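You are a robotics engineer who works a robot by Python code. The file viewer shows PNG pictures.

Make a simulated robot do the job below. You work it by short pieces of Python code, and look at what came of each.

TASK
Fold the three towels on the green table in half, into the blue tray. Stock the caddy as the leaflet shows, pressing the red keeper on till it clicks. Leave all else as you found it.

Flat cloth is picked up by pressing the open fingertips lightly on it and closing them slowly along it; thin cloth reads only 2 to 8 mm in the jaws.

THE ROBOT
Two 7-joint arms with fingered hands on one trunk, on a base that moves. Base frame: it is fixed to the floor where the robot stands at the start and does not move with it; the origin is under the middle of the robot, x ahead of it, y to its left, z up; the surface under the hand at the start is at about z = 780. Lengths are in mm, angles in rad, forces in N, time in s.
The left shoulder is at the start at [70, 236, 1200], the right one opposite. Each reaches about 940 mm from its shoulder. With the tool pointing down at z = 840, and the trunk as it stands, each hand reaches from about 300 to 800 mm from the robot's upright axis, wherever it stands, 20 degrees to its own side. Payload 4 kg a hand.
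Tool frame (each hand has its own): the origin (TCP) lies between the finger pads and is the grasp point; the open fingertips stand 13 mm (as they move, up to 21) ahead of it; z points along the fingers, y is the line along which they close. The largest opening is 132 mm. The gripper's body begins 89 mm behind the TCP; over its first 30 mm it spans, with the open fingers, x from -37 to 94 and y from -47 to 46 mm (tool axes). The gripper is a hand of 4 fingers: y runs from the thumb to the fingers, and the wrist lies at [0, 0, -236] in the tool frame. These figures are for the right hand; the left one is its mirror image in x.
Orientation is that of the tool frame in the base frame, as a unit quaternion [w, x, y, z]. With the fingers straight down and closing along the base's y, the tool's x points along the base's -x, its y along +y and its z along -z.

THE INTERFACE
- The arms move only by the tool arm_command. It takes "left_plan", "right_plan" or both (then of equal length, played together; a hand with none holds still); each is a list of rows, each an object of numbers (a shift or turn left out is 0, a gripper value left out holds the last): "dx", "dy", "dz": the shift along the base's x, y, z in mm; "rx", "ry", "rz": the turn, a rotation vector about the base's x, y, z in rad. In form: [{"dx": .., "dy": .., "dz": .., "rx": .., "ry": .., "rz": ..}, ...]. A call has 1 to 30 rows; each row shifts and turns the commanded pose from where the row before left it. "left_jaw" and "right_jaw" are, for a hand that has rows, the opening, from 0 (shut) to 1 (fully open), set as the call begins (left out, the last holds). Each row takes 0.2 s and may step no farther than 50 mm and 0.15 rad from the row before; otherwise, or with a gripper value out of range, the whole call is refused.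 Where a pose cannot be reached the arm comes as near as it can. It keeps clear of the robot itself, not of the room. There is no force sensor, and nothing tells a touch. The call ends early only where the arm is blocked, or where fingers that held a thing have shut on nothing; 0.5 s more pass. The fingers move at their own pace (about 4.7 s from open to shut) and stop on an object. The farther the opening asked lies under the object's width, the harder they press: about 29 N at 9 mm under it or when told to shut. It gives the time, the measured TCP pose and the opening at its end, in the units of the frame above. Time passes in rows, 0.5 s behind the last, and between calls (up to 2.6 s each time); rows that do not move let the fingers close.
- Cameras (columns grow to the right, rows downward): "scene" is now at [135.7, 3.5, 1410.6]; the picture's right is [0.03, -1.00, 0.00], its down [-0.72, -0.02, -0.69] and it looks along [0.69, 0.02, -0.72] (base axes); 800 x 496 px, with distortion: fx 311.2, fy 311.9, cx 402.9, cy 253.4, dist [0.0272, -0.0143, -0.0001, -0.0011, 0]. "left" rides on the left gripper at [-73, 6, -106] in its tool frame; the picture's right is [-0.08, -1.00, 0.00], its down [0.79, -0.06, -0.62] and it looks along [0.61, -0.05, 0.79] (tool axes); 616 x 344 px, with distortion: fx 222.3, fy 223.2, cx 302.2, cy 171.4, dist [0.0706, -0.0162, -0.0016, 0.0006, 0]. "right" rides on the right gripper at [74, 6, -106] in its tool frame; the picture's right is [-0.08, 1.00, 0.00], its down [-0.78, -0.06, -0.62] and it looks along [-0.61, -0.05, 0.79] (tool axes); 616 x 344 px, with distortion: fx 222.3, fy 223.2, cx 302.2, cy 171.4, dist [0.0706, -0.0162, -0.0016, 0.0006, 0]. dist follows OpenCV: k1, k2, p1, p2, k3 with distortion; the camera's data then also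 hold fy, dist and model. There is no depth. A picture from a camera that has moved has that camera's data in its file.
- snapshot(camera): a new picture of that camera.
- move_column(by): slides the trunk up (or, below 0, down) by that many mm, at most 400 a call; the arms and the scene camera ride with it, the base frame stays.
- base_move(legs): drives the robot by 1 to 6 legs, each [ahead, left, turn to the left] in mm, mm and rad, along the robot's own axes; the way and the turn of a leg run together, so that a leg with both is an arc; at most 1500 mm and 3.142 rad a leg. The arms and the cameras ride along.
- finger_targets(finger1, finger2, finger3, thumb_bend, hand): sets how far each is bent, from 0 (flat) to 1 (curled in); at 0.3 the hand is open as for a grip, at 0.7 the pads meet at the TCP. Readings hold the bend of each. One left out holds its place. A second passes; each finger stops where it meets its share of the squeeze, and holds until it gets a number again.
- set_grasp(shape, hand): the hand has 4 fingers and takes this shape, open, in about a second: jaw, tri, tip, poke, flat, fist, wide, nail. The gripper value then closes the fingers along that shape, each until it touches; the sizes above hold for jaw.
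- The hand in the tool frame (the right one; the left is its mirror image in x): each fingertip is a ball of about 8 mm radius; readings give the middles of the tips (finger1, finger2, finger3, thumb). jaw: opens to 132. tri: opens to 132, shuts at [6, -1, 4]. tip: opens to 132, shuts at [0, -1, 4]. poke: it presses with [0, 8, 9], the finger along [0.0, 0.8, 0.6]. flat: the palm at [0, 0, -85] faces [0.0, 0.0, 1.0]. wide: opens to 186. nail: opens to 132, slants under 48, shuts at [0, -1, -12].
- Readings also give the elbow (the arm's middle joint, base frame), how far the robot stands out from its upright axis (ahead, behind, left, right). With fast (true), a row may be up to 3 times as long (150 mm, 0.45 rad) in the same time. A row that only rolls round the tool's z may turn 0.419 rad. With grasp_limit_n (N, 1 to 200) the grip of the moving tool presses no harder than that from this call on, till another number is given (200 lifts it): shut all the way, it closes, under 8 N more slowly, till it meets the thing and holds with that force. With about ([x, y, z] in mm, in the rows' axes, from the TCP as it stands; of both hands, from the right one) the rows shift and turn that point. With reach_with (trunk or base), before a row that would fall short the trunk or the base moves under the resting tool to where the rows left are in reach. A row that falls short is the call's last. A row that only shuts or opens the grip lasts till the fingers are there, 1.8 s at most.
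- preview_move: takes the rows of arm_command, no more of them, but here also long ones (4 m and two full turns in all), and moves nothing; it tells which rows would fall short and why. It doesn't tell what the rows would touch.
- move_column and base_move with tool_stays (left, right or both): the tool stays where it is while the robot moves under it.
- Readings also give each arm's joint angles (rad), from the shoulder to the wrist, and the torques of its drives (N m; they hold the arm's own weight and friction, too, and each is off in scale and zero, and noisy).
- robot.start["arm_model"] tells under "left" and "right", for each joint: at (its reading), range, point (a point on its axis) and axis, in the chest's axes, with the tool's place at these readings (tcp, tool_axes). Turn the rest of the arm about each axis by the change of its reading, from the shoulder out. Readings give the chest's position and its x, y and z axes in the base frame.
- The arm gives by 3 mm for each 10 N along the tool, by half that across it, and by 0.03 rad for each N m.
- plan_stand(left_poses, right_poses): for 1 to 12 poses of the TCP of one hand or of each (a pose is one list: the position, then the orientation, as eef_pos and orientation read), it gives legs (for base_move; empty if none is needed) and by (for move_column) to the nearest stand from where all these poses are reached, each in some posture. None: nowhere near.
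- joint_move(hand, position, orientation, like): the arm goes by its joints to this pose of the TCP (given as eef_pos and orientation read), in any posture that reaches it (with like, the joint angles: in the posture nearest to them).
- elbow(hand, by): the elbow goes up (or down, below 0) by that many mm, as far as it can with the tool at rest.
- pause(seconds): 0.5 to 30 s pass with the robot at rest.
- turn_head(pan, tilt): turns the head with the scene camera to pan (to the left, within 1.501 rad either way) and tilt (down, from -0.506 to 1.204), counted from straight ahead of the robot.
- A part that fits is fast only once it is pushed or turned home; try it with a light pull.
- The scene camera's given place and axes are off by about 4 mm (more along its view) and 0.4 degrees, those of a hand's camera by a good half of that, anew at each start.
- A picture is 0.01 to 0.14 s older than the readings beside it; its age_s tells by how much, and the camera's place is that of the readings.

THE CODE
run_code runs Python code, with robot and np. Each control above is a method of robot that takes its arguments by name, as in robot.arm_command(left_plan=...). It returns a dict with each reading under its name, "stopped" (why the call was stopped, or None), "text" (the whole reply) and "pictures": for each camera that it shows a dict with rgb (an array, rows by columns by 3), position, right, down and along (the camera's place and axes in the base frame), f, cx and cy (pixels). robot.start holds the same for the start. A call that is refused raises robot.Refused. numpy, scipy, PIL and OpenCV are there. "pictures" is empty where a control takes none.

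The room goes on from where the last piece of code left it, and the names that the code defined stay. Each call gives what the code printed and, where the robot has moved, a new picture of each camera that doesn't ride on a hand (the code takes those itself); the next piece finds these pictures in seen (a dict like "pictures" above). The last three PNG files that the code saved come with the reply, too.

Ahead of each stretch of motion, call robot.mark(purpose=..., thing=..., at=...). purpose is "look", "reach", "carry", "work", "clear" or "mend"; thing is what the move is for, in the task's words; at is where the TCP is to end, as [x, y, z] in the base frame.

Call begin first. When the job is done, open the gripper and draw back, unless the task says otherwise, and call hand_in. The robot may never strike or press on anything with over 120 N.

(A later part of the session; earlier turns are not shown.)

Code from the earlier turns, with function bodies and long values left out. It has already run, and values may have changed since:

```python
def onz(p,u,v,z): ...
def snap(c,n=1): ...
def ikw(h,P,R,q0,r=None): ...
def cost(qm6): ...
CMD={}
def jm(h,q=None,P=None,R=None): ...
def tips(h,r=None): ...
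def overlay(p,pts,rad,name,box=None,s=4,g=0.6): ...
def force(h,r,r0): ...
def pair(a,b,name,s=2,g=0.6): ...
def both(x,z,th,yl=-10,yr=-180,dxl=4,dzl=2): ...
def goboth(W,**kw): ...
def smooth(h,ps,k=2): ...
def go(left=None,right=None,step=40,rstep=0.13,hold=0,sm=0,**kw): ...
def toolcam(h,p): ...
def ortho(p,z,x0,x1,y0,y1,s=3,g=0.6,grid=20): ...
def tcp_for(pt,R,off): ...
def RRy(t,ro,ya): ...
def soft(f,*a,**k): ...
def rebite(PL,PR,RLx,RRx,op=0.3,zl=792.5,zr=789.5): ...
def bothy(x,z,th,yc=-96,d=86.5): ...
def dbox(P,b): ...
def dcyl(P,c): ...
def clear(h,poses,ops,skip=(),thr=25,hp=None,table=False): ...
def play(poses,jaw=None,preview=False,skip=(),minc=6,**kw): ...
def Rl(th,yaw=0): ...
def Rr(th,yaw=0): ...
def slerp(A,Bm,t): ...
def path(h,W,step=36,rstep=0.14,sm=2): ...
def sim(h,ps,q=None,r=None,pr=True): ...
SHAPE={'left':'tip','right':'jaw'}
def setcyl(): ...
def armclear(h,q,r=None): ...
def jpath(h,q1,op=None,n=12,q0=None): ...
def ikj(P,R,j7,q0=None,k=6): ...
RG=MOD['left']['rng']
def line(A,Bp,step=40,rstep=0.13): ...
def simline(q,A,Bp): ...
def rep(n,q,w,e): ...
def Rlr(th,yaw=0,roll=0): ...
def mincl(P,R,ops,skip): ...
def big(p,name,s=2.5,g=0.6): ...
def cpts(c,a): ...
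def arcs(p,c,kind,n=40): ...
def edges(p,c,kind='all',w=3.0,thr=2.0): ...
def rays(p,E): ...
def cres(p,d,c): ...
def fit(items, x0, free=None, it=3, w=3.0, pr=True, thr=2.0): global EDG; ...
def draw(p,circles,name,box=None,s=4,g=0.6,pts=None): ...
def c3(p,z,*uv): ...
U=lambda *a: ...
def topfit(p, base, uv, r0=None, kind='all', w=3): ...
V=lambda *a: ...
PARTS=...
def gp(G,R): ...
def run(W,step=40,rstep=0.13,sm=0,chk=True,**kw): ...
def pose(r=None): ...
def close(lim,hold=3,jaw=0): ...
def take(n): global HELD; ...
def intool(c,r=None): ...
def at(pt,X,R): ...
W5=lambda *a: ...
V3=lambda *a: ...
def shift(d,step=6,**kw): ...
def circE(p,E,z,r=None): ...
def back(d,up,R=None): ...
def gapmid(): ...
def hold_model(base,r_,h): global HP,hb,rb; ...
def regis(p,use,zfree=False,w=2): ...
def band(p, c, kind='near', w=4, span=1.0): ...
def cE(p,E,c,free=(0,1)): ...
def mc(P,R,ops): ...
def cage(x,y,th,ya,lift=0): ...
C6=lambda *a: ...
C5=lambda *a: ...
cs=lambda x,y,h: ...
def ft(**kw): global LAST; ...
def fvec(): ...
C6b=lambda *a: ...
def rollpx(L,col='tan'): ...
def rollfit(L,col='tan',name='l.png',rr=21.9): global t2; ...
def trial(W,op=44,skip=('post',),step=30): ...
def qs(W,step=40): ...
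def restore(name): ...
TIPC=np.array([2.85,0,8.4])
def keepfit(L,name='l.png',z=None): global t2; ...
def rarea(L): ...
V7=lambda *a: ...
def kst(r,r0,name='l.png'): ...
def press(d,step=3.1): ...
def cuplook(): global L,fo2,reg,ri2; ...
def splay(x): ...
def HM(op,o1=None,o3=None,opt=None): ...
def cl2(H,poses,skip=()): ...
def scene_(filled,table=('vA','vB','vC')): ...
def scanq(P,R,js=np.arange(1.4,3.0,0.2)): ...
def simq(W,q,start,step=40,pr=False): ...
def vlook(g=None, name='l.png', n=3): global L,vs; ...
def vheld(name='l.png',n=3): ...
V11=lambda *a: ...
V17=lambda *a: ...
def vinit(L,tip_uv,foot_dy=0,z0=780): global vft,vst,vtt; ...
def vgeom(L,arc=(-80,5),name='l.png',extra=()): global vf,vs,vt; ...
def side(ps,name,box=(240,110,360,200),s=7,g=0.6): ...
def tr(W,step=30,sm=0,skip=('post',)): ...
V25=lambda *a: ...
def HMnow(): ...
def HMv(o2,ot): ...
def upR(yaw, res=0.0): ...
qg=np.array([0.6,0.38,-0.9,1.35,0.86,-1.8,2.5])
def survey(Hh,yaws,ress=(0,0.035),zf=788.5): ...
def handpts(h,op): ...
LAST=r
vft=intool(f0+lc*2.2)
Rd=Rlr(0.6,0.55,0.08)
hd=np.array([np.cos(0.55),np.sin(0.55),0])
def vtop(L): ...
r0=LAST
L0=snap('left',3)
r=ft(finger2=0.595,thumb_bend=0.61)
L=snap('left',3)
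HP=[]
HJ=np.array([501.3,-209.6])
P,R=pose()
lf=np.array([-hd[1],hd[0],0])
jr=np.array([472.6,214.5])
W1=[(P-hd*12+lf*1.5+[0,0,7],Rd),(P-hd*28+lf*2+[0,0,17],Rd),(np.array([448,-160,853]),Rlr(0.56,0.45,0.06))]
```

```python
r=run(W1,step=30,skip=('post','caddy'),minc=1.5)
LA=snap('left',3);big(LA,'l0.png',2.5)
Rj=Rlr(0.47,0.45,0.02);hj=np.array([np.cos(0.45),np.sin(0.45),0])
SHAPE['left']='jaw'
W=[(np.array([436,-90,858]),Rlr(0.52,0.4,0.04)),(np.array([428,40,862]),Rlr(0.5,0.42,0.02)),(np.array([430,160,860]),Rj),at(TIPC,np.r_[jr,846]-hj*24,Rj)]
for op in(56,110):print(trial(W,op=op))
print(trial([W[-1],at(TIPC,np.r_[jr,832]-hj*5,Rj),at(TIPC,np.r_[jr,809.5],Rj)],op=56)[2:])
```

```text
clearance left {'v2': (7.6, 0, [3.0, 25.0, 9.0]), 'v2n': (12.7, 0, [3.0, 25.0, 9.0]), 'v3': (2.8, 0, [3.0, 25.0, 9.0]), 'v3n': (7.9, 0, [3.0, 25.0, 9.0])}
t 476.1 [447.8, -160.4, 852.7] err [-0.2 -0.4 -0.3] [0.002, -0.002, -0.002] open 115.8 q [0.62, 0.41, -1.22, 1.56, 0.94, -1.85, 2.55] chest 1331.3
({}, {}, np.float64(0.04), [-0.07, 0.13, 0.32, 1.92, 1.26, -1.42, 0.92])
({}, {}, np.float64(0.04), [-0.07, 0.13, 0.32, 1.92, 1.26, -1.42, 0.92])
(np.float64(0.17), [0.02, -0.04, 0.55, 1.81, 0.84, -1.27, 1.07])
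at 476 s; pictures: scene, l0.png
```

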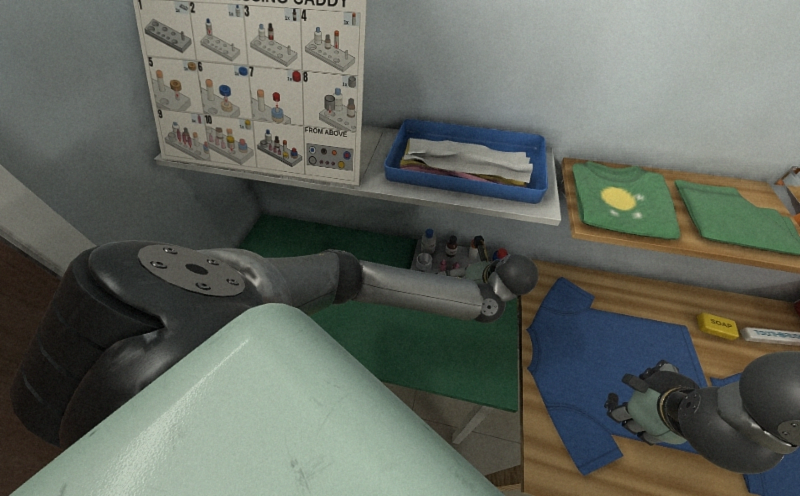

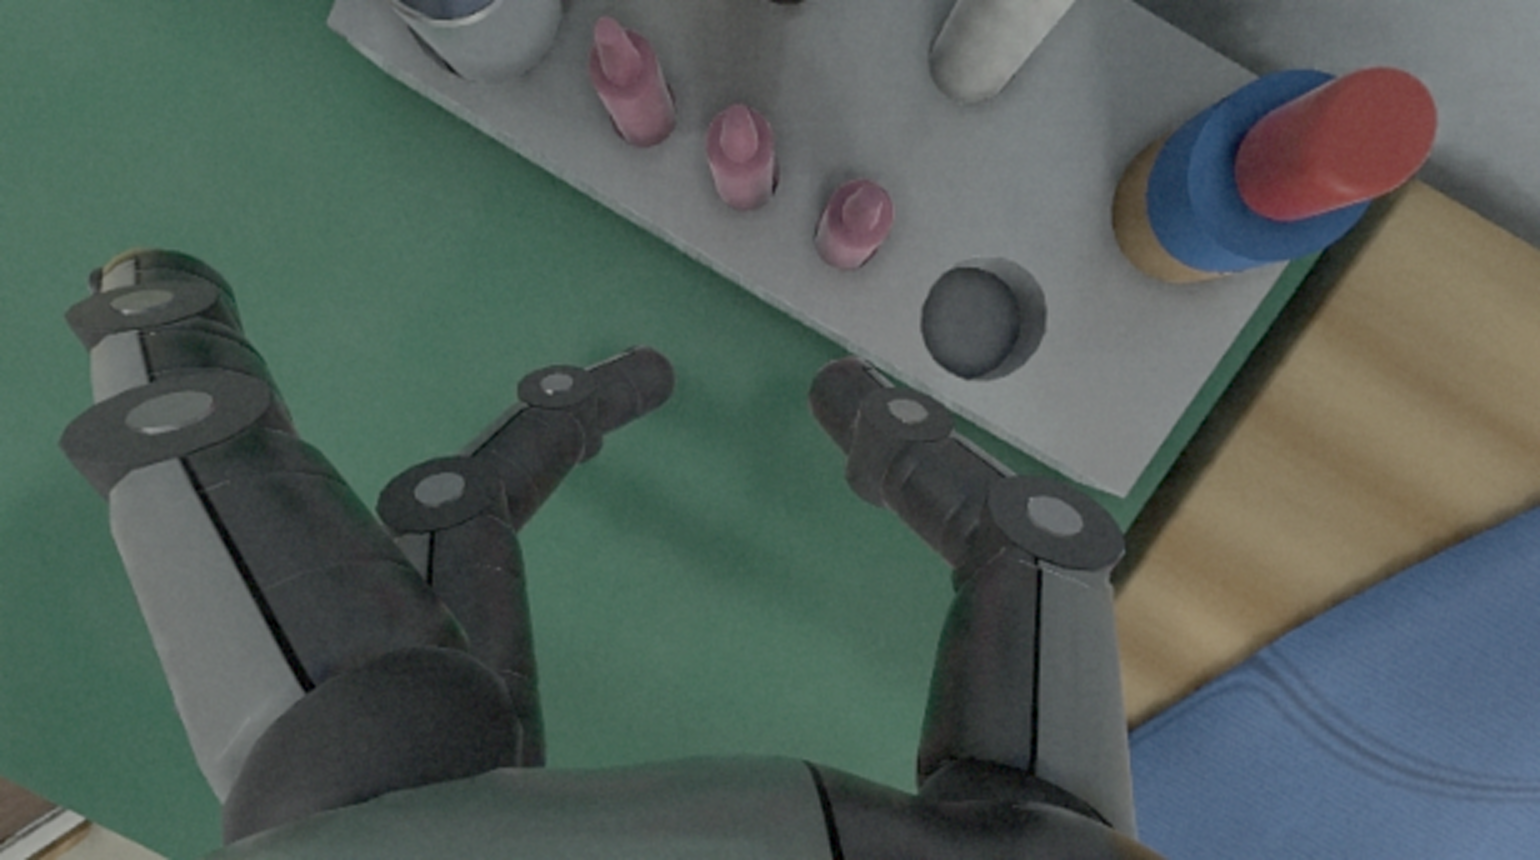

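```python
print(RG)
Rp=Rlr(0.47,0.4,0.02);hp_=np.array([np.cos(0.4),np.sin(0.4),0])
for yawj,xs,zs in((0.45,445,852),(0.6,445,852),(0.3,445,852)):
    Rj=Rlr(0.47,yawj,0.02);hj=np.array([np.cos(yawj),np.sin(yawj),0])
    W=[(np.array([xs-3,-90,zs+2]),Rlr(0.52,0.38,0.03)),(np.array([xs,40,zs]),Rlr(0.5,(0.4+yawj)/2,0.02)),(np.array([xs-5,150,zs+2]),Rj),at(TIPC,np.r_[jr,846]-hj*24,Rj),at(TIPC,np.r_[jr,809.5],Rj)]
    W2=[at(TIPC,np.r_[jr,824],Rj),at(TIPC,[440,60,828],Rlr(0.47,(0.4+yawj)/2,0.02)),at(TIPC,[436,-100,832],Rlr(0.47,0.36,0.02)),at(TIPC,[445,-215,838],Rp),at(TIPC,np.r_[HJ,838],Rp),at(TIPC,np.r_[HJ,823],Rp)]
    print('yaw',yawj);qs(W+W2,step=70)
```

```text
[[-1.2  3. ]
 [-0.4  2.6]
 [-2.6  2.6]
 [ 0.   2.5]
 [-1.5  1.5]
 [-2.   2. ]
 [-3.   3. ]]
yaw 0.45
[ 445. -125.  854.] [0.54, 0.5, -1.14, 1.67, 0.97, -1.81, 2.47] 0.1 [ 241.  136. 1065.] {}
[442. -90. 854.] [0.44, 0.57, -1.05, 1.78, 1.01, -1.77, 2.36] 0.2 [ 225.  172. 1061.] {}
[444. -25. 853.] [0.28, 0.66, -0.89, 1.87, 1.09, -1.72, 2.22] 0.0 [ 197.  218. 1059.] {'shelf': 44}
[445.  40. 852.] [0.07, 0.66, -0.62, 1.92, 1.19, -1.65, 1.98] 0.0 [ 153.  246. 1049.] {'shelf': 41}
[442.  95. 853.] [-0.09, 0.56, -0.33, 1.96, 1.24, -1.58, 1.7] 0.0 [ 104.  247. 1031.] {'shelf': 39}
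[440. 150. 854.] [-0.18, 0.37, -0.02, 1.98, 1.21, -1.52, 1.41] 0.0 [  55.  216. 1008.] {'shelf': 36}
[450. 203. 855.] [-0.12, 0.15, 0.32, 1.95, 1.08, -1.44, 1.13] 0.0 [ 38. 152. 989.] {'shelf': 28}
[472. 214. 818.] [0.05, -0.06, 0.57, 1.8, 0.88, -1.25, 0.99] 0.0 [ 56.  69. 986.] {}
[472. 214. 833.] [0.02, -0.0, 0.51, 1.83, 0.97, -1.31, 0.98] 0.0 [ 59.  88. 985.] {'shelf': 36}
[461. 162. 834.] [-0.03, 0.07, 0.26, 1.86, 1.21, -1.33, 1.01] 0.0 [ 53. 113. 985.] {'shelf': 39}
[450. 111. 835.] [-0.06, 0.31, -0.11, 1.86, 1.44, -1.45, 1.2] 0.1 [ 78. 176. 998.] {'shelf': 44}
[439.  59. 837.] [0.02, 0.57, -0.52, 1.88, 1.4, -1.6, 1.66] 0.0 [ 132.  231. 1032.] {}
[438.   6. 838.] [0.2, 0.63, -0.8, 1.84, 1.37, -1.69, 1.88] 0.0 [ 177.  220. 1048.] {}
[436. -47. 839.] [0.34, 0.6, -0.97, 1.79, 1.3, -1.74, 2.04] 0.0 [ 205.  191. 1053.] {}
[ 435. -101.  841.] [0.45, 0.51, -1.07, 1.71, 1.24, -1.77, 2.13] 0.0 [ 222.  152. 1054.] {}
[ 439. -158.  844.] [0.55, 0.38, -1.12, 1.57, 1.19, -1.79, 2.21] 0.0 [ 232.   98. 1055.] {}
[ 444. -216.  847.] [0.61, 0.22, -1.11, 1.38, 1.15, -1.78, 2.24] 0.0 [ 229.   39. 1058.] {'shelf': 40, 'shelf2': 38}
[ 500. -210.  847.] [0.59, 0.12, -0.85, 1.22, 1.07, -1.61, 2.08] 0.0 [ 216.   12. 1055.] {'shelf': 17, 'shelf2': 16, 'br3': 42, 'br4': 17}
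[ 500. -210.  832.] [0.56, 0.09, -0.8, 1.18, 1.05, -1.55, 2.08] 0.0 [ 206.    6. 1049.] {'shelf': 32, 'shelf2': 26, 'br4': 28}
yaw 0.6
[ 445. -125.  854.] [0.54, 0.5, -1.14, 1.67, 0.97, -1.81, 2.47] 0.1 [ 241.  136. 1065.] {}
[442. -90. 854.] [0.44, 0.57, -1.05, 1.78, 1.01, -1.77, 2.36] 0.2 [ 225.  172. 1061.] {}
[444. -25. 853.] [0.31, 0.67, -0.92, 1.86, 1.09, -1.74, 2.27] 0.0 [ 204.  216. 1063.] {'shelf': 43}
[445.  40. 852.] [0.14, 0.7, -0.71, 1.9, 1.19, -1.7, 2.11] 0.0 [ 172.  248. 1059.] {'shelf': 38}
[442.  95. 853.] [-0.01, 0.68, -0.5, 1.93, 1.28, -1.68, 1.92] 0.0 [ 139.  264. 1053.] {'shelf': 34}
[440. 150. 854.] [-0.13, 0.6, -0.26, 1.93, 1.35, -1.64, 1.69] 0.0 [ 103.  264. 1040.] {'shelf': 30}
[452. 200. 855.] [-0.13, 0.39, 0.07, 1.89, 1.34, -1.54, 1.32] 0.0 [  72.  215. 1010.] {'shelf': 22, 'leaflet': 42}
[472. 214. 818.] [0.04, 0.03, 0.44, 1.75, 1.11, -1.25, 1.06] 0.0 [ 70.  92. 986.] {}
[472. 214. 833.] [0.03, 0.09, 0.37, 1.77, 1.24, -1.32, 1.02] 0.1 [ 77. 112. 988.] {'shelf': 33}
[461. 162. 834.] [-0.03, 0.24, 0.07, 1.8, 1.44, -1.41, 1.12] 0.1 [ 80. 156. 994.] {'shelf': 36}
[450. 111. 835.] [-0.04, 0.51, -0.32, 1.84, 1.42, -1.57, 1.55] 0.1 [ 111.  225. 1022.] {'shelf': 41}
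[439.  59. 837.] [0.1, 0.65, -0.65, 1.86, 1.43, -1.67, 1.81] 0.0 [ 157.  240. 1048.] {}
[438.   6. 838.] [0.24, 0.65, -0.85, 1.83, 1.35, -1.72, 1.98] 0.2 [ 187.  222. 1054.] {}
[436. -47. 839.] [0.35, 0.6, -0.98, 1.79, 1.27, -1.75, 2.09] 0.0 [ 207.  191. 1055.] {}
[ 435. -101.  841.] [0.44, 0.51, -1.05, 1.71, 1.21, -1.76, 2.15] 0.2 [ 220.  154. 1052.] {}
[ 439. -158.  844.] [0.54, 0.38, -1.11, 1.57, 1.16, -1.79, 2.23] 0.0 [ 231.   99. 1054.] {}
[ 444. -216.  847.] [0.61, 0.22, -1.1, 1.39, 1.12, -1.78, 2.26] 0.0 [ 229.   40. 1057.] {'shelf': 40, 'shelf2': 38}
[ 500. -210.  847.] [0.59, 0.13, -0.85, 1.23, 1.05, -1.61, 2.1] 0.0 [ 217.   13. 1054.] {'shelf': 17, 'shelf2': 16, 'br3': 42, 'br4': 17}
[ 500. -210.  832.] [0.56, 0.1, -0.8, 1.19, 1.03, -1.55, 2.1] 0.0 [ 206.    8. 1049.] {'shelf': 32, 'shelf2': 26, 'br4': 28}
yaw 0.3
[ 445. -125.  854.] [0.54, 0.5, -1.14, 1.67, 0.97, -1.81, 2.47] 0.1 [ 241.  136. 1065.] {}
[442. -90. 854.] [0.44, 0.57, -1.05, 1.78, 1.01, -1.77, 2.36] 0.2 [ 225.  172. 1061.] {}
[444. -25. 853.] [0.25, 0.65, -0.85, 1.88, 1.09, -1.69, 2.17] 0.0 [ 190.  219. 1055.] {}
[445.  40. 852.] [0.01, 0.59, -0.52, 1.94, 1.17, -1.59, 1.84] 0.0 [ 130.  239. 1035.] {'shelf': 44}
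[442.  95. 853.] [-0.15, 0.39, -0.15, 1.99, 1.13, -1.49, 1.49] 0.0 [  63.  214. 1008.] {'shelf': 42}
[440. 150. 854.] [-0.18, 0.13, 0.22, 2.02, 0.97, -1.43, 1.19] 0.0 [ 18. 152. 988.] {'shelf': 41}
[449. 207. 855.] [-0.07, -0.03, 0.55, 1.99, 0.78, -1.41, 1.0] 0.0 [ 25.  95. 983.] {'shelf': 34}
[471. 214. 818.] [0.08, -0.14, 0.72, 1.84, 0.66, -1.27, 0.91] 0.0 [ 53.  45. 988.] {}
[471. 214. 833.] [0.05, -0.1, 0.66, 1.87, 0.72, -1.32, 0.91] 0.0 [ 52.  60. 986.] {'shelf': 38}
[461. 162. 834.] [-0.04, -0.02, 0.39, 1.91, 0.95, -1.33, 0.99] 0.0 [ 34.  89. 983.] {'shelf': 42}
[450. 111. 835.] [-0.08, 0.13, 0.07, 1.91, 1.25, -1.36, 1.06] 0.0 [ 47. 132. 986.] {}
[439.  59. 837.] [-0.02, 0.46, -0.39, 1.89, 1.44, -1.53, 1.43] 0.1 [ 107.  209. 1015.] {}
[438.   6. 838.] [0.17, 0.6, -0.75, 1.85, 1.41, -1.65, 1.76] 0.1 [ 167.  216. 1041.] {}
[436. -47. 839.] [0.34, 0.59, -0.97, 1.79, 1.35, -1.73, 1.97] 0.0 [ 205.  190. 1053.] {}
[ 435. -101.  841.] [0.46, 0.51, -1.09, 1.7, 1.28, -1.78, 2.11] 0.0 [ 225.  150. 1056.] {}
[ 439. -158.  844.] [0.56, 0.38, -1.14, 1.56, 1.23, -1.8, 2.18] 0.0 [ 235.   96. 1057.] {}
[ 444. -216.  847.] [0.62, 0.22, -1.12, 1.37, 1.19, -1.78, 2.21] 0.0 [ 231.   36. 1059.] {'shelf': 40, 'shelf2': 38}
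[ 500. -210.  847.] [0.59, 0.11, -0.85, 1.21, 1.12, -1.61, 2.04] 0.0 [ 216.    8. 1055.] {'shelf': 17, 'shelf2': 16, 'br3': 42, 'br4': 17}
[ 500. -210.  832.] [0.56, 0.08, -0.79, 1.17, 1.09, -1.54, 2.04] 0.0 [ 205.    2. 1049.] {'shelf': 32, 'shelf2': 26, 'br4': 28}
at 476 s; pictures: none, as the robot has not moved
```

```python
yawj=0.38;Rj=Rlr(0.47,yawj,0.02);hj=np.array([np.cos(yawj),np.sin(yawj),0])
W=[(np.array([442,-90,854.]),Rlr(0.52,0.38,0.03)),(np.array([445,40,853.]),Rlr(0.5,0.38,0.02)),(np.array([442,140,857.]),Rj),at(TIPC,np.r_[jr,848]-hj*22,Rj)]
print(trial(W,op=56),trial(W,op=116))
robot.mark(purpose='reach',thing='yellow-lid jar',at=at(TIPC,np.r_[jr,809.5],Rj)[0].round().tolist())
r=run(W,step=40,sm=1,jaw=54/132,grasp_limit_n=10,skip=('post',),minc=5)
print(r['left_shape'],r['left_bend'],r['left_fingertips'])
L=snap('left',4);big(L,'l.png',2.5)
```

```text
({}, {}, np.float64(0.19), [-0.11, 0.07, 0.42, 1.97, 0.91, -1.43, 1.1]) ({}, {'cup': 18.5}, np.float64(0.19), [-0.11, 0.07, 0.42, 1.97, 0.91, -1.43, 1.1])
t 478.8 [451.5, 206.0, 857.1] err [0.4 0.3 0.3] [-0.004, 0.001, 0.0] open 54.2 q [-0.11, 0.07, 0.43, 1.98, 0.92, -1.43, 1.09] chest 1331.3
jaw [0.53, 0.54, 0.53, 0.54] [[-22.1, 35.4, 5.2], [0.3, 35.6, 5.9], [23.1, 36.4, 4.7], [0.4, -35.7, 3.0]]
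at 479 s; pictures: scene, l.png
```

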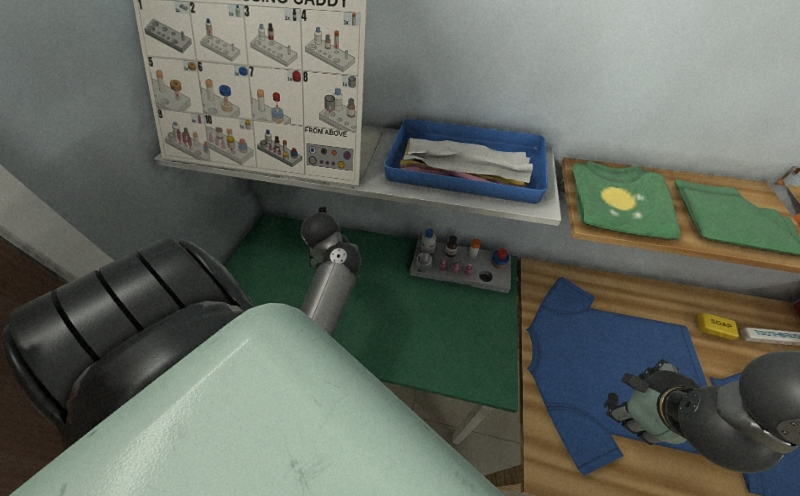

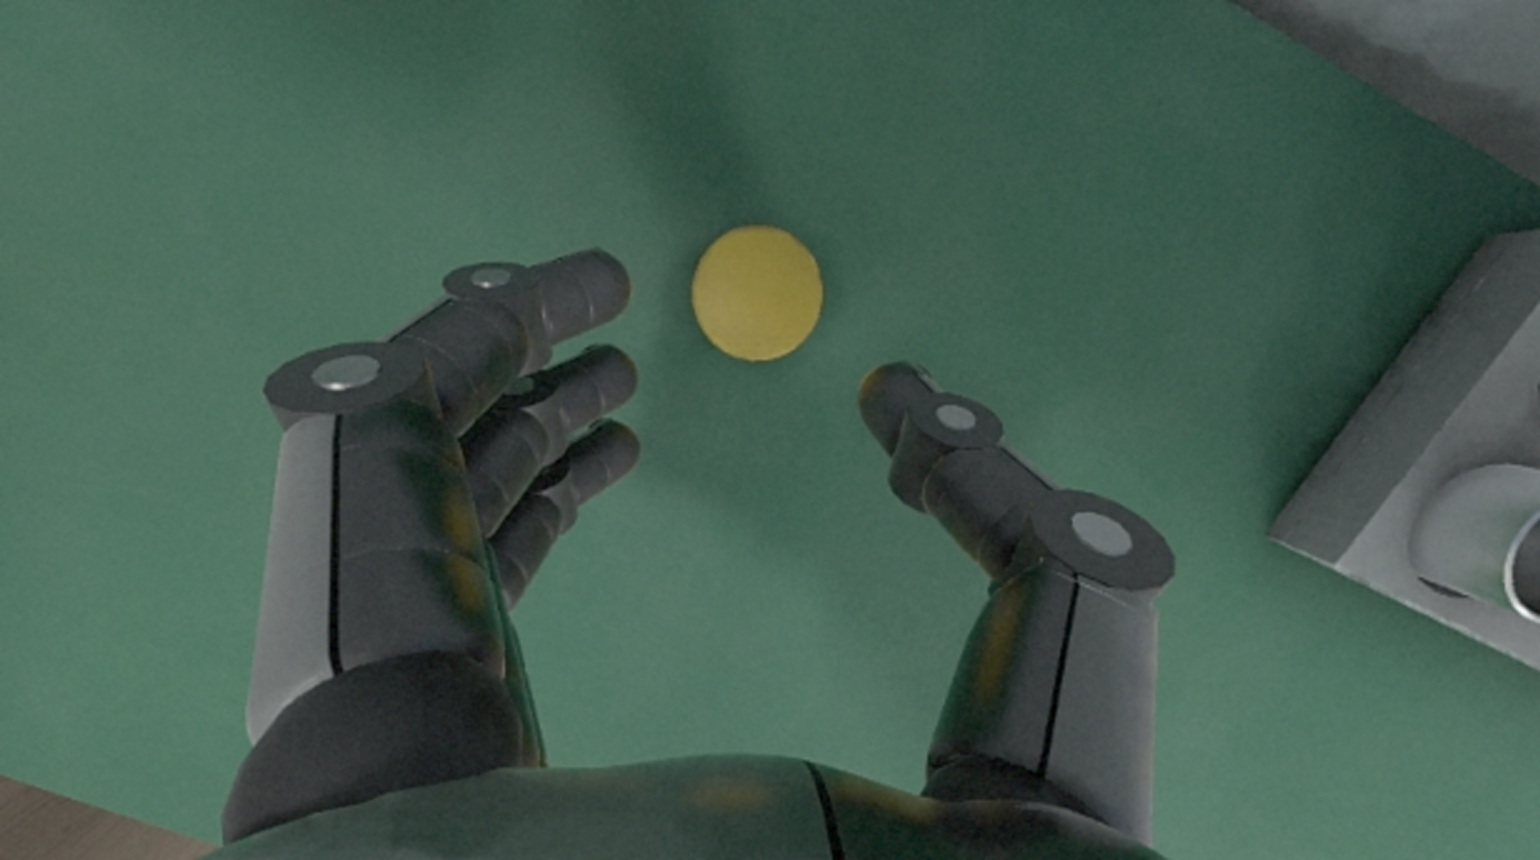

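```python
Lj=L
g=np.r_[onz(L,*V25((758,293))[0],821)[:2],821,18.3]
jt=fit([(L,lambda x:x,'all')],g,free=[0,1,3],w=2.5)
PARTS['jar']=(jt[0],jt[1],18.4,41);setcyl()
W=[at(TIPC,np.r_[jt[:2],832]-hj*7,Rj),at(TIPC,np.r_[jt[:2],820]-hj*1.5,Rj),at(TIPC,np.r_[jt[:2],809.5],Rj)]
print(trial(W,op=54))
r=run(W,step=14,skip=('post',),minc=4)
L=snap('left',4)
jt2=fit([(L,lambda x:x,'all')],jt,free=[0,1,3],w=3)
j3=fit([(L,lambda x:x,'all'),(Lj,lambda x:x,'all')],jt2,w=2)
P,R=pose();print('axis at tip height, in tool',(intool(np.r_[jt2[:2],(P+R@TIPC)[2]])-TIPC).round(1),(P+R@TIPC).round(1))
draw(L,[jt2],'l.png',box=(200,70,400,220),s=7)
```

```text
[473.8, 215.4, 821.0, 18.6] n 40 med 0.06
({}, {'jar': 8.1}, np.float64(0.32), [0.04, -0.08, 0.63, 1.82, 0.74, -1.27, 1.02])
  clearance left {'jar': (8.2, 11, [0.0, 35.0, 5.0])}
t 480.0 [473.4, 214.9, 818.8] err [0.7 0.1 0.5] [-0.001, -0.003, 0.003] open 54.2 q [0.03, -0.08, 0.63, 1.83, 0.73, -1.27, 1.03] chest 1331.3
[473.7, 215.6, 821.0, 18.7] n 40 med 0.07
[473.8, 215.5, 821.6, 18.5] n 80 med 0.11
axis at tip height, in tool [ 0.7  0.4 -0.3] [474.5 215.5 810. ]
at 480 s; pictures: scene, l.png
```

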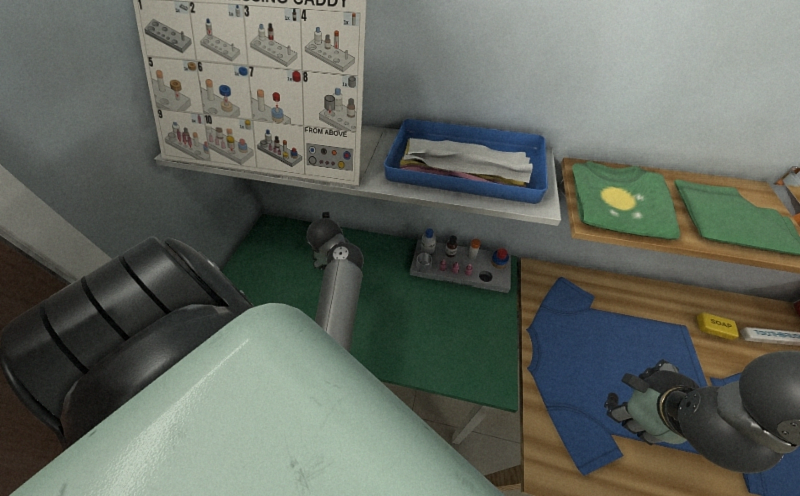

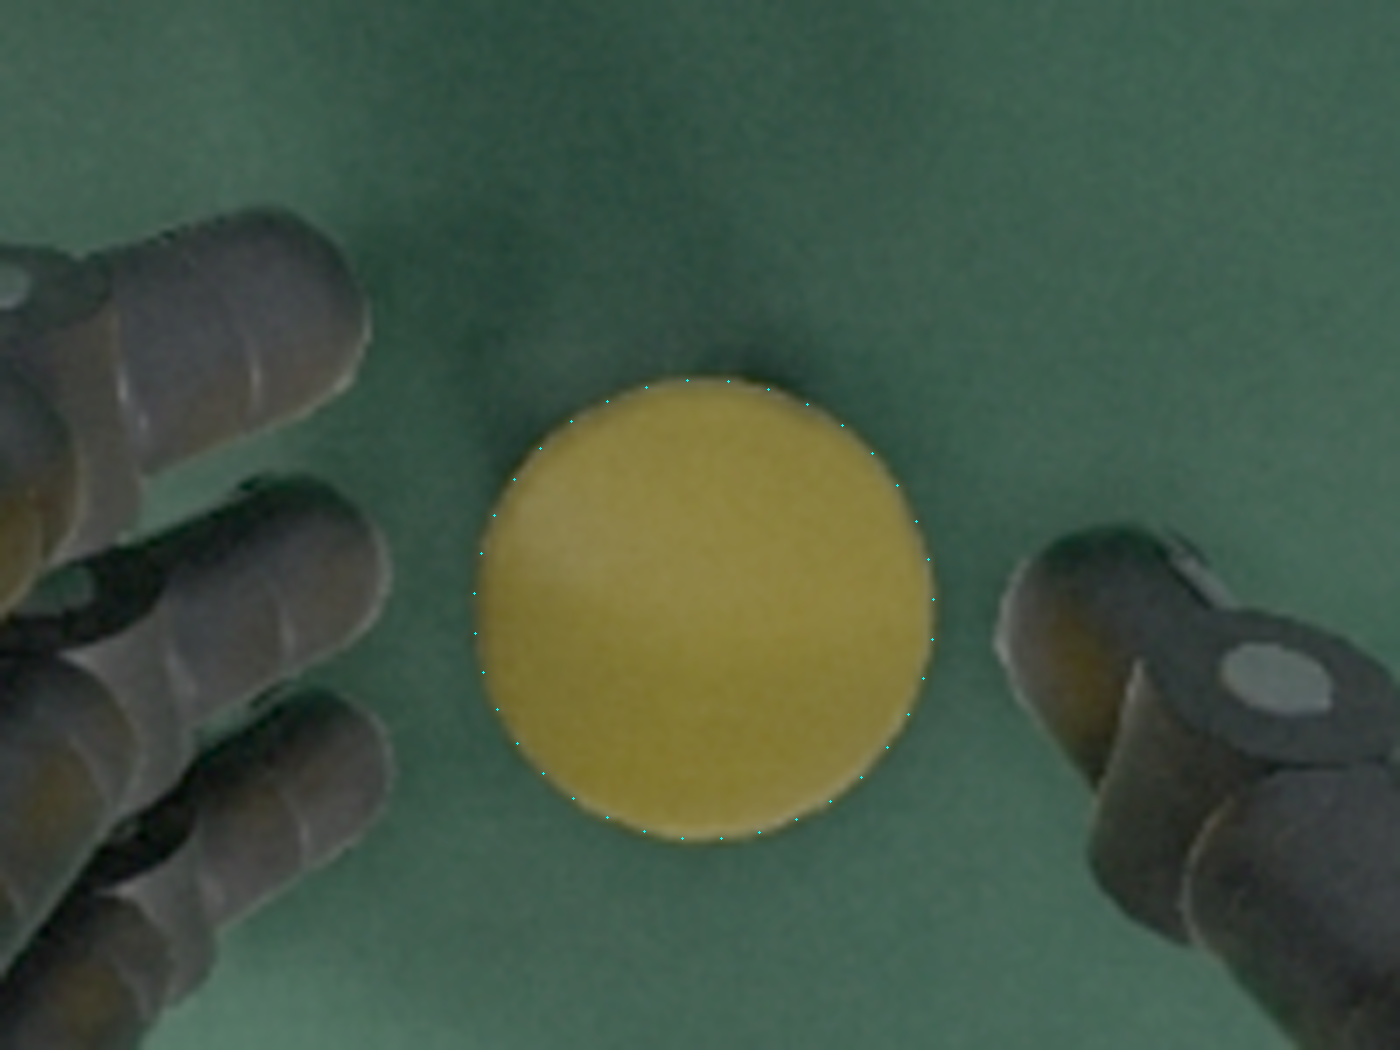

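```python
Lb=L;Pb,Rb_=pose()
r=close(10,hold=3)
print(r['left_bend'],r['left_fingertips'])
L=snap('left',4)
jt3=fit([(L,lambda x:x,[(-90,40),(190,240)])],j3,free=[0,1],w=4)
print(intool(jt3),Rb_.T@(j3[:3]-Pb))
draw(L,[jt3],'l.png',box=(200,70,400,220),s=7)
```

```text
clearance left {'jar': (-15.0, 11, [0.0, 8.0, 5.0])}
Traceback (most recent call last):
  File "code296", line 2, in <module>
    r=close(10,hold=3)
  File "code114", line 5, in close
    r=go(left=[(CMD['left'][0],None)],hold=hold,jaw=jaw,grasp_limit_n=lim,quiet=True);print('t',r['clock'],'open',r['left_opening'],r['left_fingertips'][1],r['left_fingertips'][3]);return r
  File "code38", line 19, in go
    return play(poses,**kw)
  File "code69", line 48, in play
    if c and min(v[0] for v in c.values())<minc and not preview: raise ValueError('too close')
                                                                 ^^^^^^^^^^^^^^^^^^^^^^^^^^^^^
ValueError: too close
at 480 s; pictures: none, as the robot has not moved
```

```python
take('jar')
r=close(10,hold=3)
print(r['left_bend'],r['left_fingertips'])
L=snap('left',4)
jt3=fit([(L,lambda x:x,[(-90,40),(190,240)])],j3,free=[0,1],w=4)
print(intool(jt3),Rb_.T@(j3[:3]-Pb))
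draw(L,[jt3],'l.png',box=(200,70,400,220),s=7)
```

```text
t 482.9 open 25.4 [0.4, 23.2, 4.8] [-0.5, -26.3, 3.4]
[0.68, 0.61, 0.68, 0.59] [[-23.4, 10.4, 5.8], [0.4, 23.2, 4.8], [22.4, 10.7, 4.8], [-0.5, -26.3, 3.4]]
[473.5, 214.3, 821.6, 18.5] n 19 med 0.13
[-1.5 -0.5 -2.1] [-1.8  0.5 -2.3]
at 483 s; pictures: scene, l.png
```

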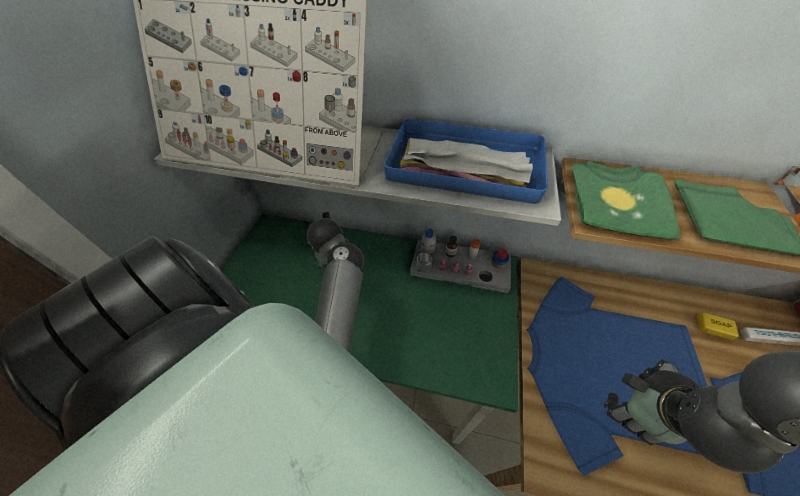

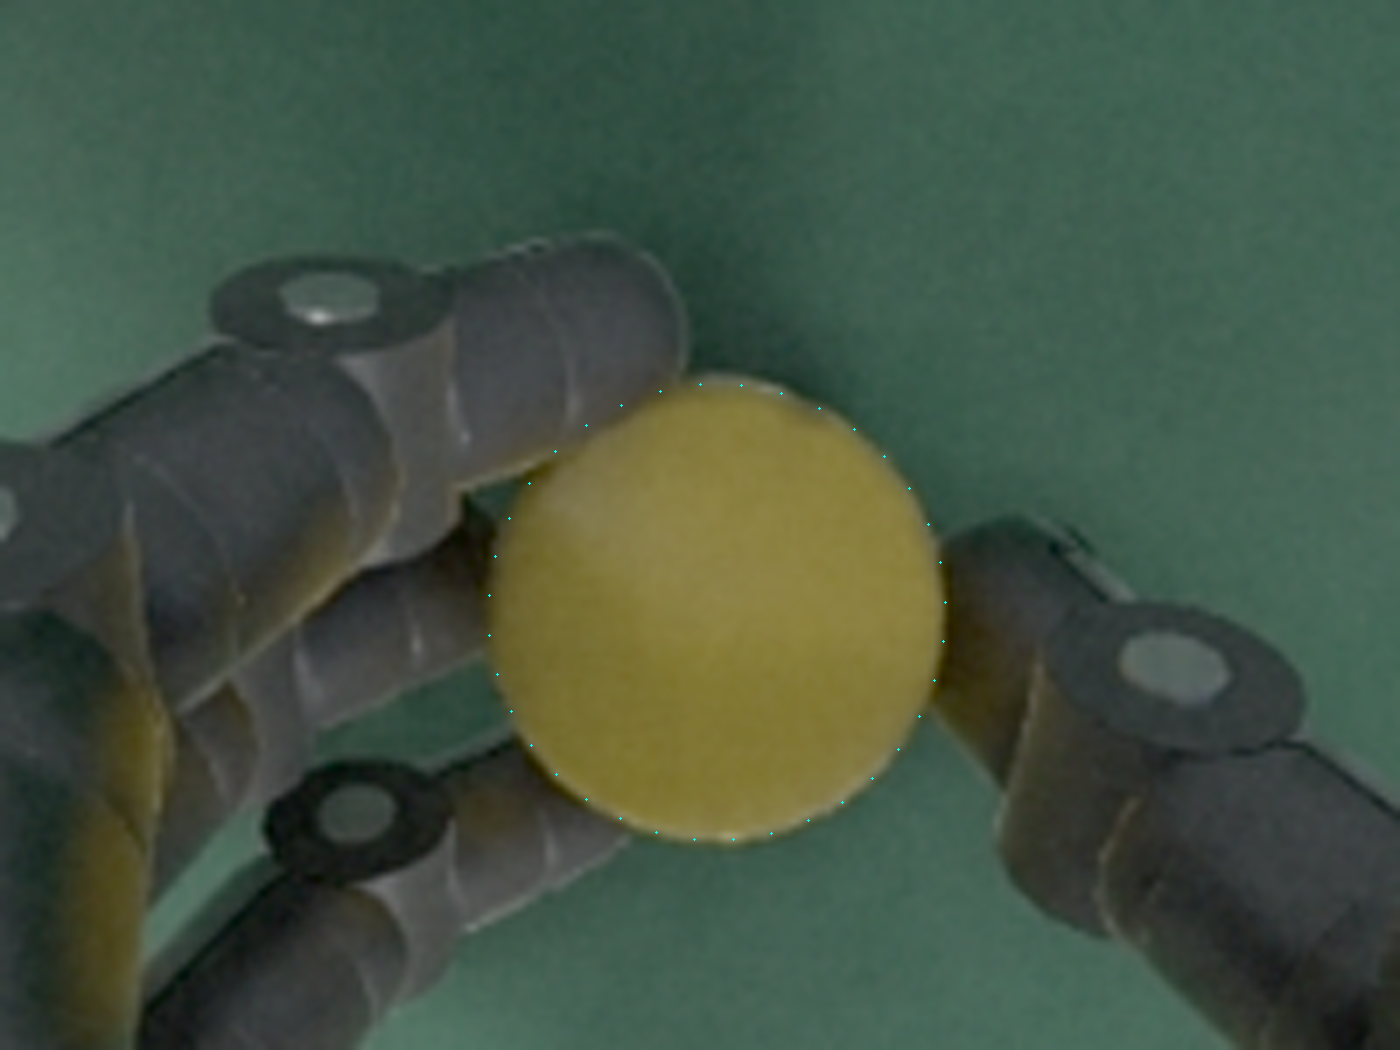

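```python
robot.mark(purpose='carry',thing='yellow-lid jar to the caddy',at=[500,-210,847])
Lg=L;P0=CMD['left'][0]
r=run([(P0+np.array([-2,-4,14.]),None)],step=6,skip=('post',),minc=2)
print(r['left_bend'],r['left_fingertips'])
L=snap('left',5);P,R=pose()
ft0=P+R@(Rb_.T@(np.r_[j3[:2],780]-Pb));tp0=P+R@(Rb_.T@(j3[:3]-Pb))
jt3=fit([(L,lambda x:x,[(-90,-10),(190,240)])],np.r_[tp0,18.5],free=[0,1],w=3)
print(intool(jt3),ft0)
draw(L,[np.r_[ft0,18.0]],'l.png',box=(250,100,360,200),s=11)
```

```text
t 483.9 [470.5, 209.8, 832.2] err [-0.2 -1.  -0.1] [-0.001, -0.003, 0.003] open 25.4 q [-0.0, -0.04, 0.55, 1.87, 0.81, -1.32, 1.03] chest 1331.3
[0.68, 0.61, 0.69, 0.59] [[-23.4, 10.4, 5.8], [0.4, 23.2, 4.8], [22.4, 10.7, 4.8], [-0.5, -26.3, 3.4]]
[470.8, 210.2, 835.0, 18.5] n 13 med 0.08
[-1.7  0.3 -2.3] [470.9 210.4 793.4]
at 484 s; pictures: scene, l.png
```

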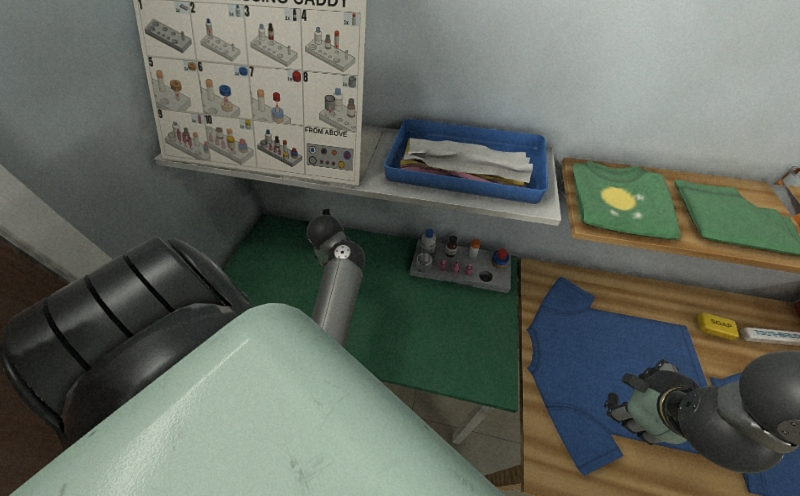

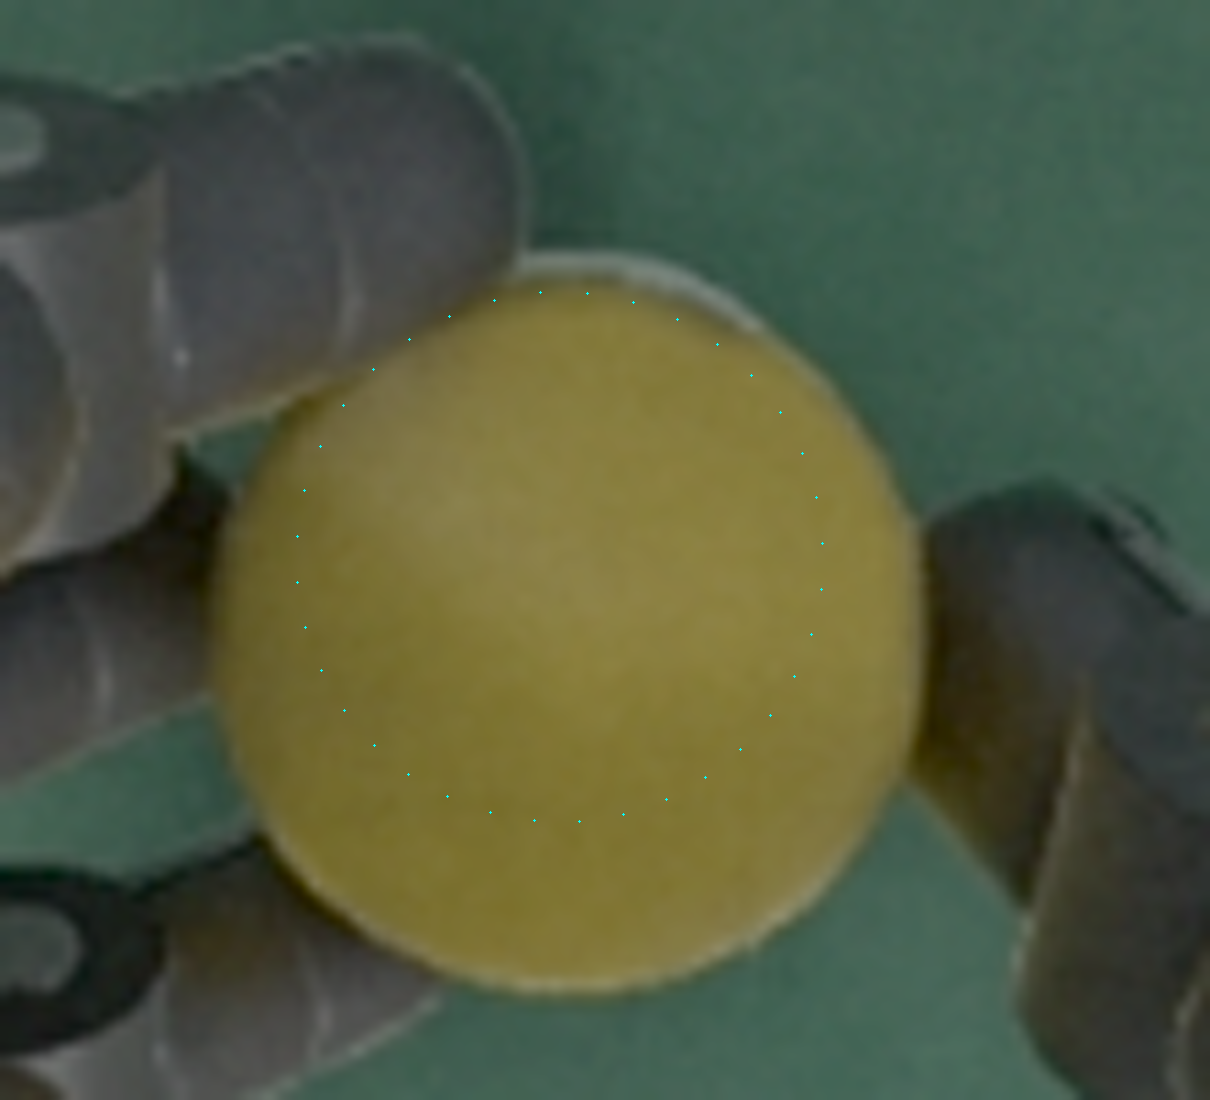

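```python
jtt=intool(jt3);jft=intool(ft0+hj*2.9)
def jgeom(L,extra=(),name='l.png',arc=(-42,2)):
    global jtt,jft,jf,jt_
    P,R=pose();yd=np.degrees(np.arctan2(R[1,2],R[0,2]))
    jt_=fit([(L,lambda x:x,[(yd-95,yd-50),(yd+165,yd+240)])],np.r_[P+R@jtt,18.5],free=[0,1],w=2.5,pr=False)
    jf=fit([(L,lambda x:x,[(yd+arc[0],yd+arc[1])])],np.r_[P+R@jft,18.1],free=[0,1],w=1.3,thr=1,pr=False)
    ln=(jt_[:2]-jf[:2])/41.6;c_,s2=np.cos(np.radians(yd)),np.sin(np.radians(yd))
    print('foot',jf[:3].round(1),'top',jt_[:3].round(1),'lean fwd %.3f left %.3f'%(ln[0]*c_+ln[1]*s2,-ln[0]*s2+ln[1]*c_),'tool',intool(jf).round(1),intool(jt_).round(1))
    draw(L,[jf,jt_]+list(extra),name,box=(250,100,360,200),s=11)
jgeom(L,name='l0.png')
jft=intool(jf)
def jhp():
    global HP
    HP=[];a=(jtt-jft)/np.linalg.norm(jtt-jft);u=np.cross(a,[0,1,0]);u/=np.linalg.norm(u);v=np.cross(a,u)
    for t in(2,14,27,39.5):
        for b in np.linspace(0,2*np.pi,12,endpoint=False):HP.append(np.r_[jft+a*t+16.3*(np.cos(b)*u+np.sin(b)*v),2])
jhp()
SHAPE['left']='two';HCUR=HM(31,6,6,35)
W=[at(jft,[455,150,797],Rj),at(jft,[440,60,798],Rj),at(jft,[438,20,799],Rj)]
tr(W,step=32,sm=1)
r=run(W,step=32,sm=1,skip=('post',),minc=4)
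print(r['left_bend'],r['left_fingertips'])
L=snap('left',4);jgeom(L)
```

```text
foot [473.9 210.  793.4] top [470.7 210.2 835. ] lean fwd -0.067 left 0.034 tool [14.8 -1.7 36. ] [-1.6  0.3 -2.3]
{} {} mg 0.03 [0.14, 0.62, -0.73, 1.87, 1.42, -1.66, 1.77] 8
  arm {} mg 0.03 [0.14, 0.62, -0.73, 1.87, 1.42, -1.66, 1.77]
t 485.9 [435.8, 19.2, 837.4] err [ 1.1 -0.5 -0.4] [0.005, 0.002, 0.007] open 24.6 q [0.06, 0.61, -0.63, 1.92, 1.14, -1.63, 1.98] chest 1331.3
[0.69, 0.61, 0.69, 0.59] [[-22.8, 9.5, 5.3], [0.4, 23.2, 4.8], [22.7, 9.4, 5.1], [-0.5, -26.3, 3.4]]
foot [439.5  20.3 798.6] top [435.4  19.4 840.2] lean fwd -0.097 left 0.023 tool [14.1 -1.4 36.3] [-1.   0.4 -2.6]
at 486 s; pictures: scene, l0.png, l.png
```

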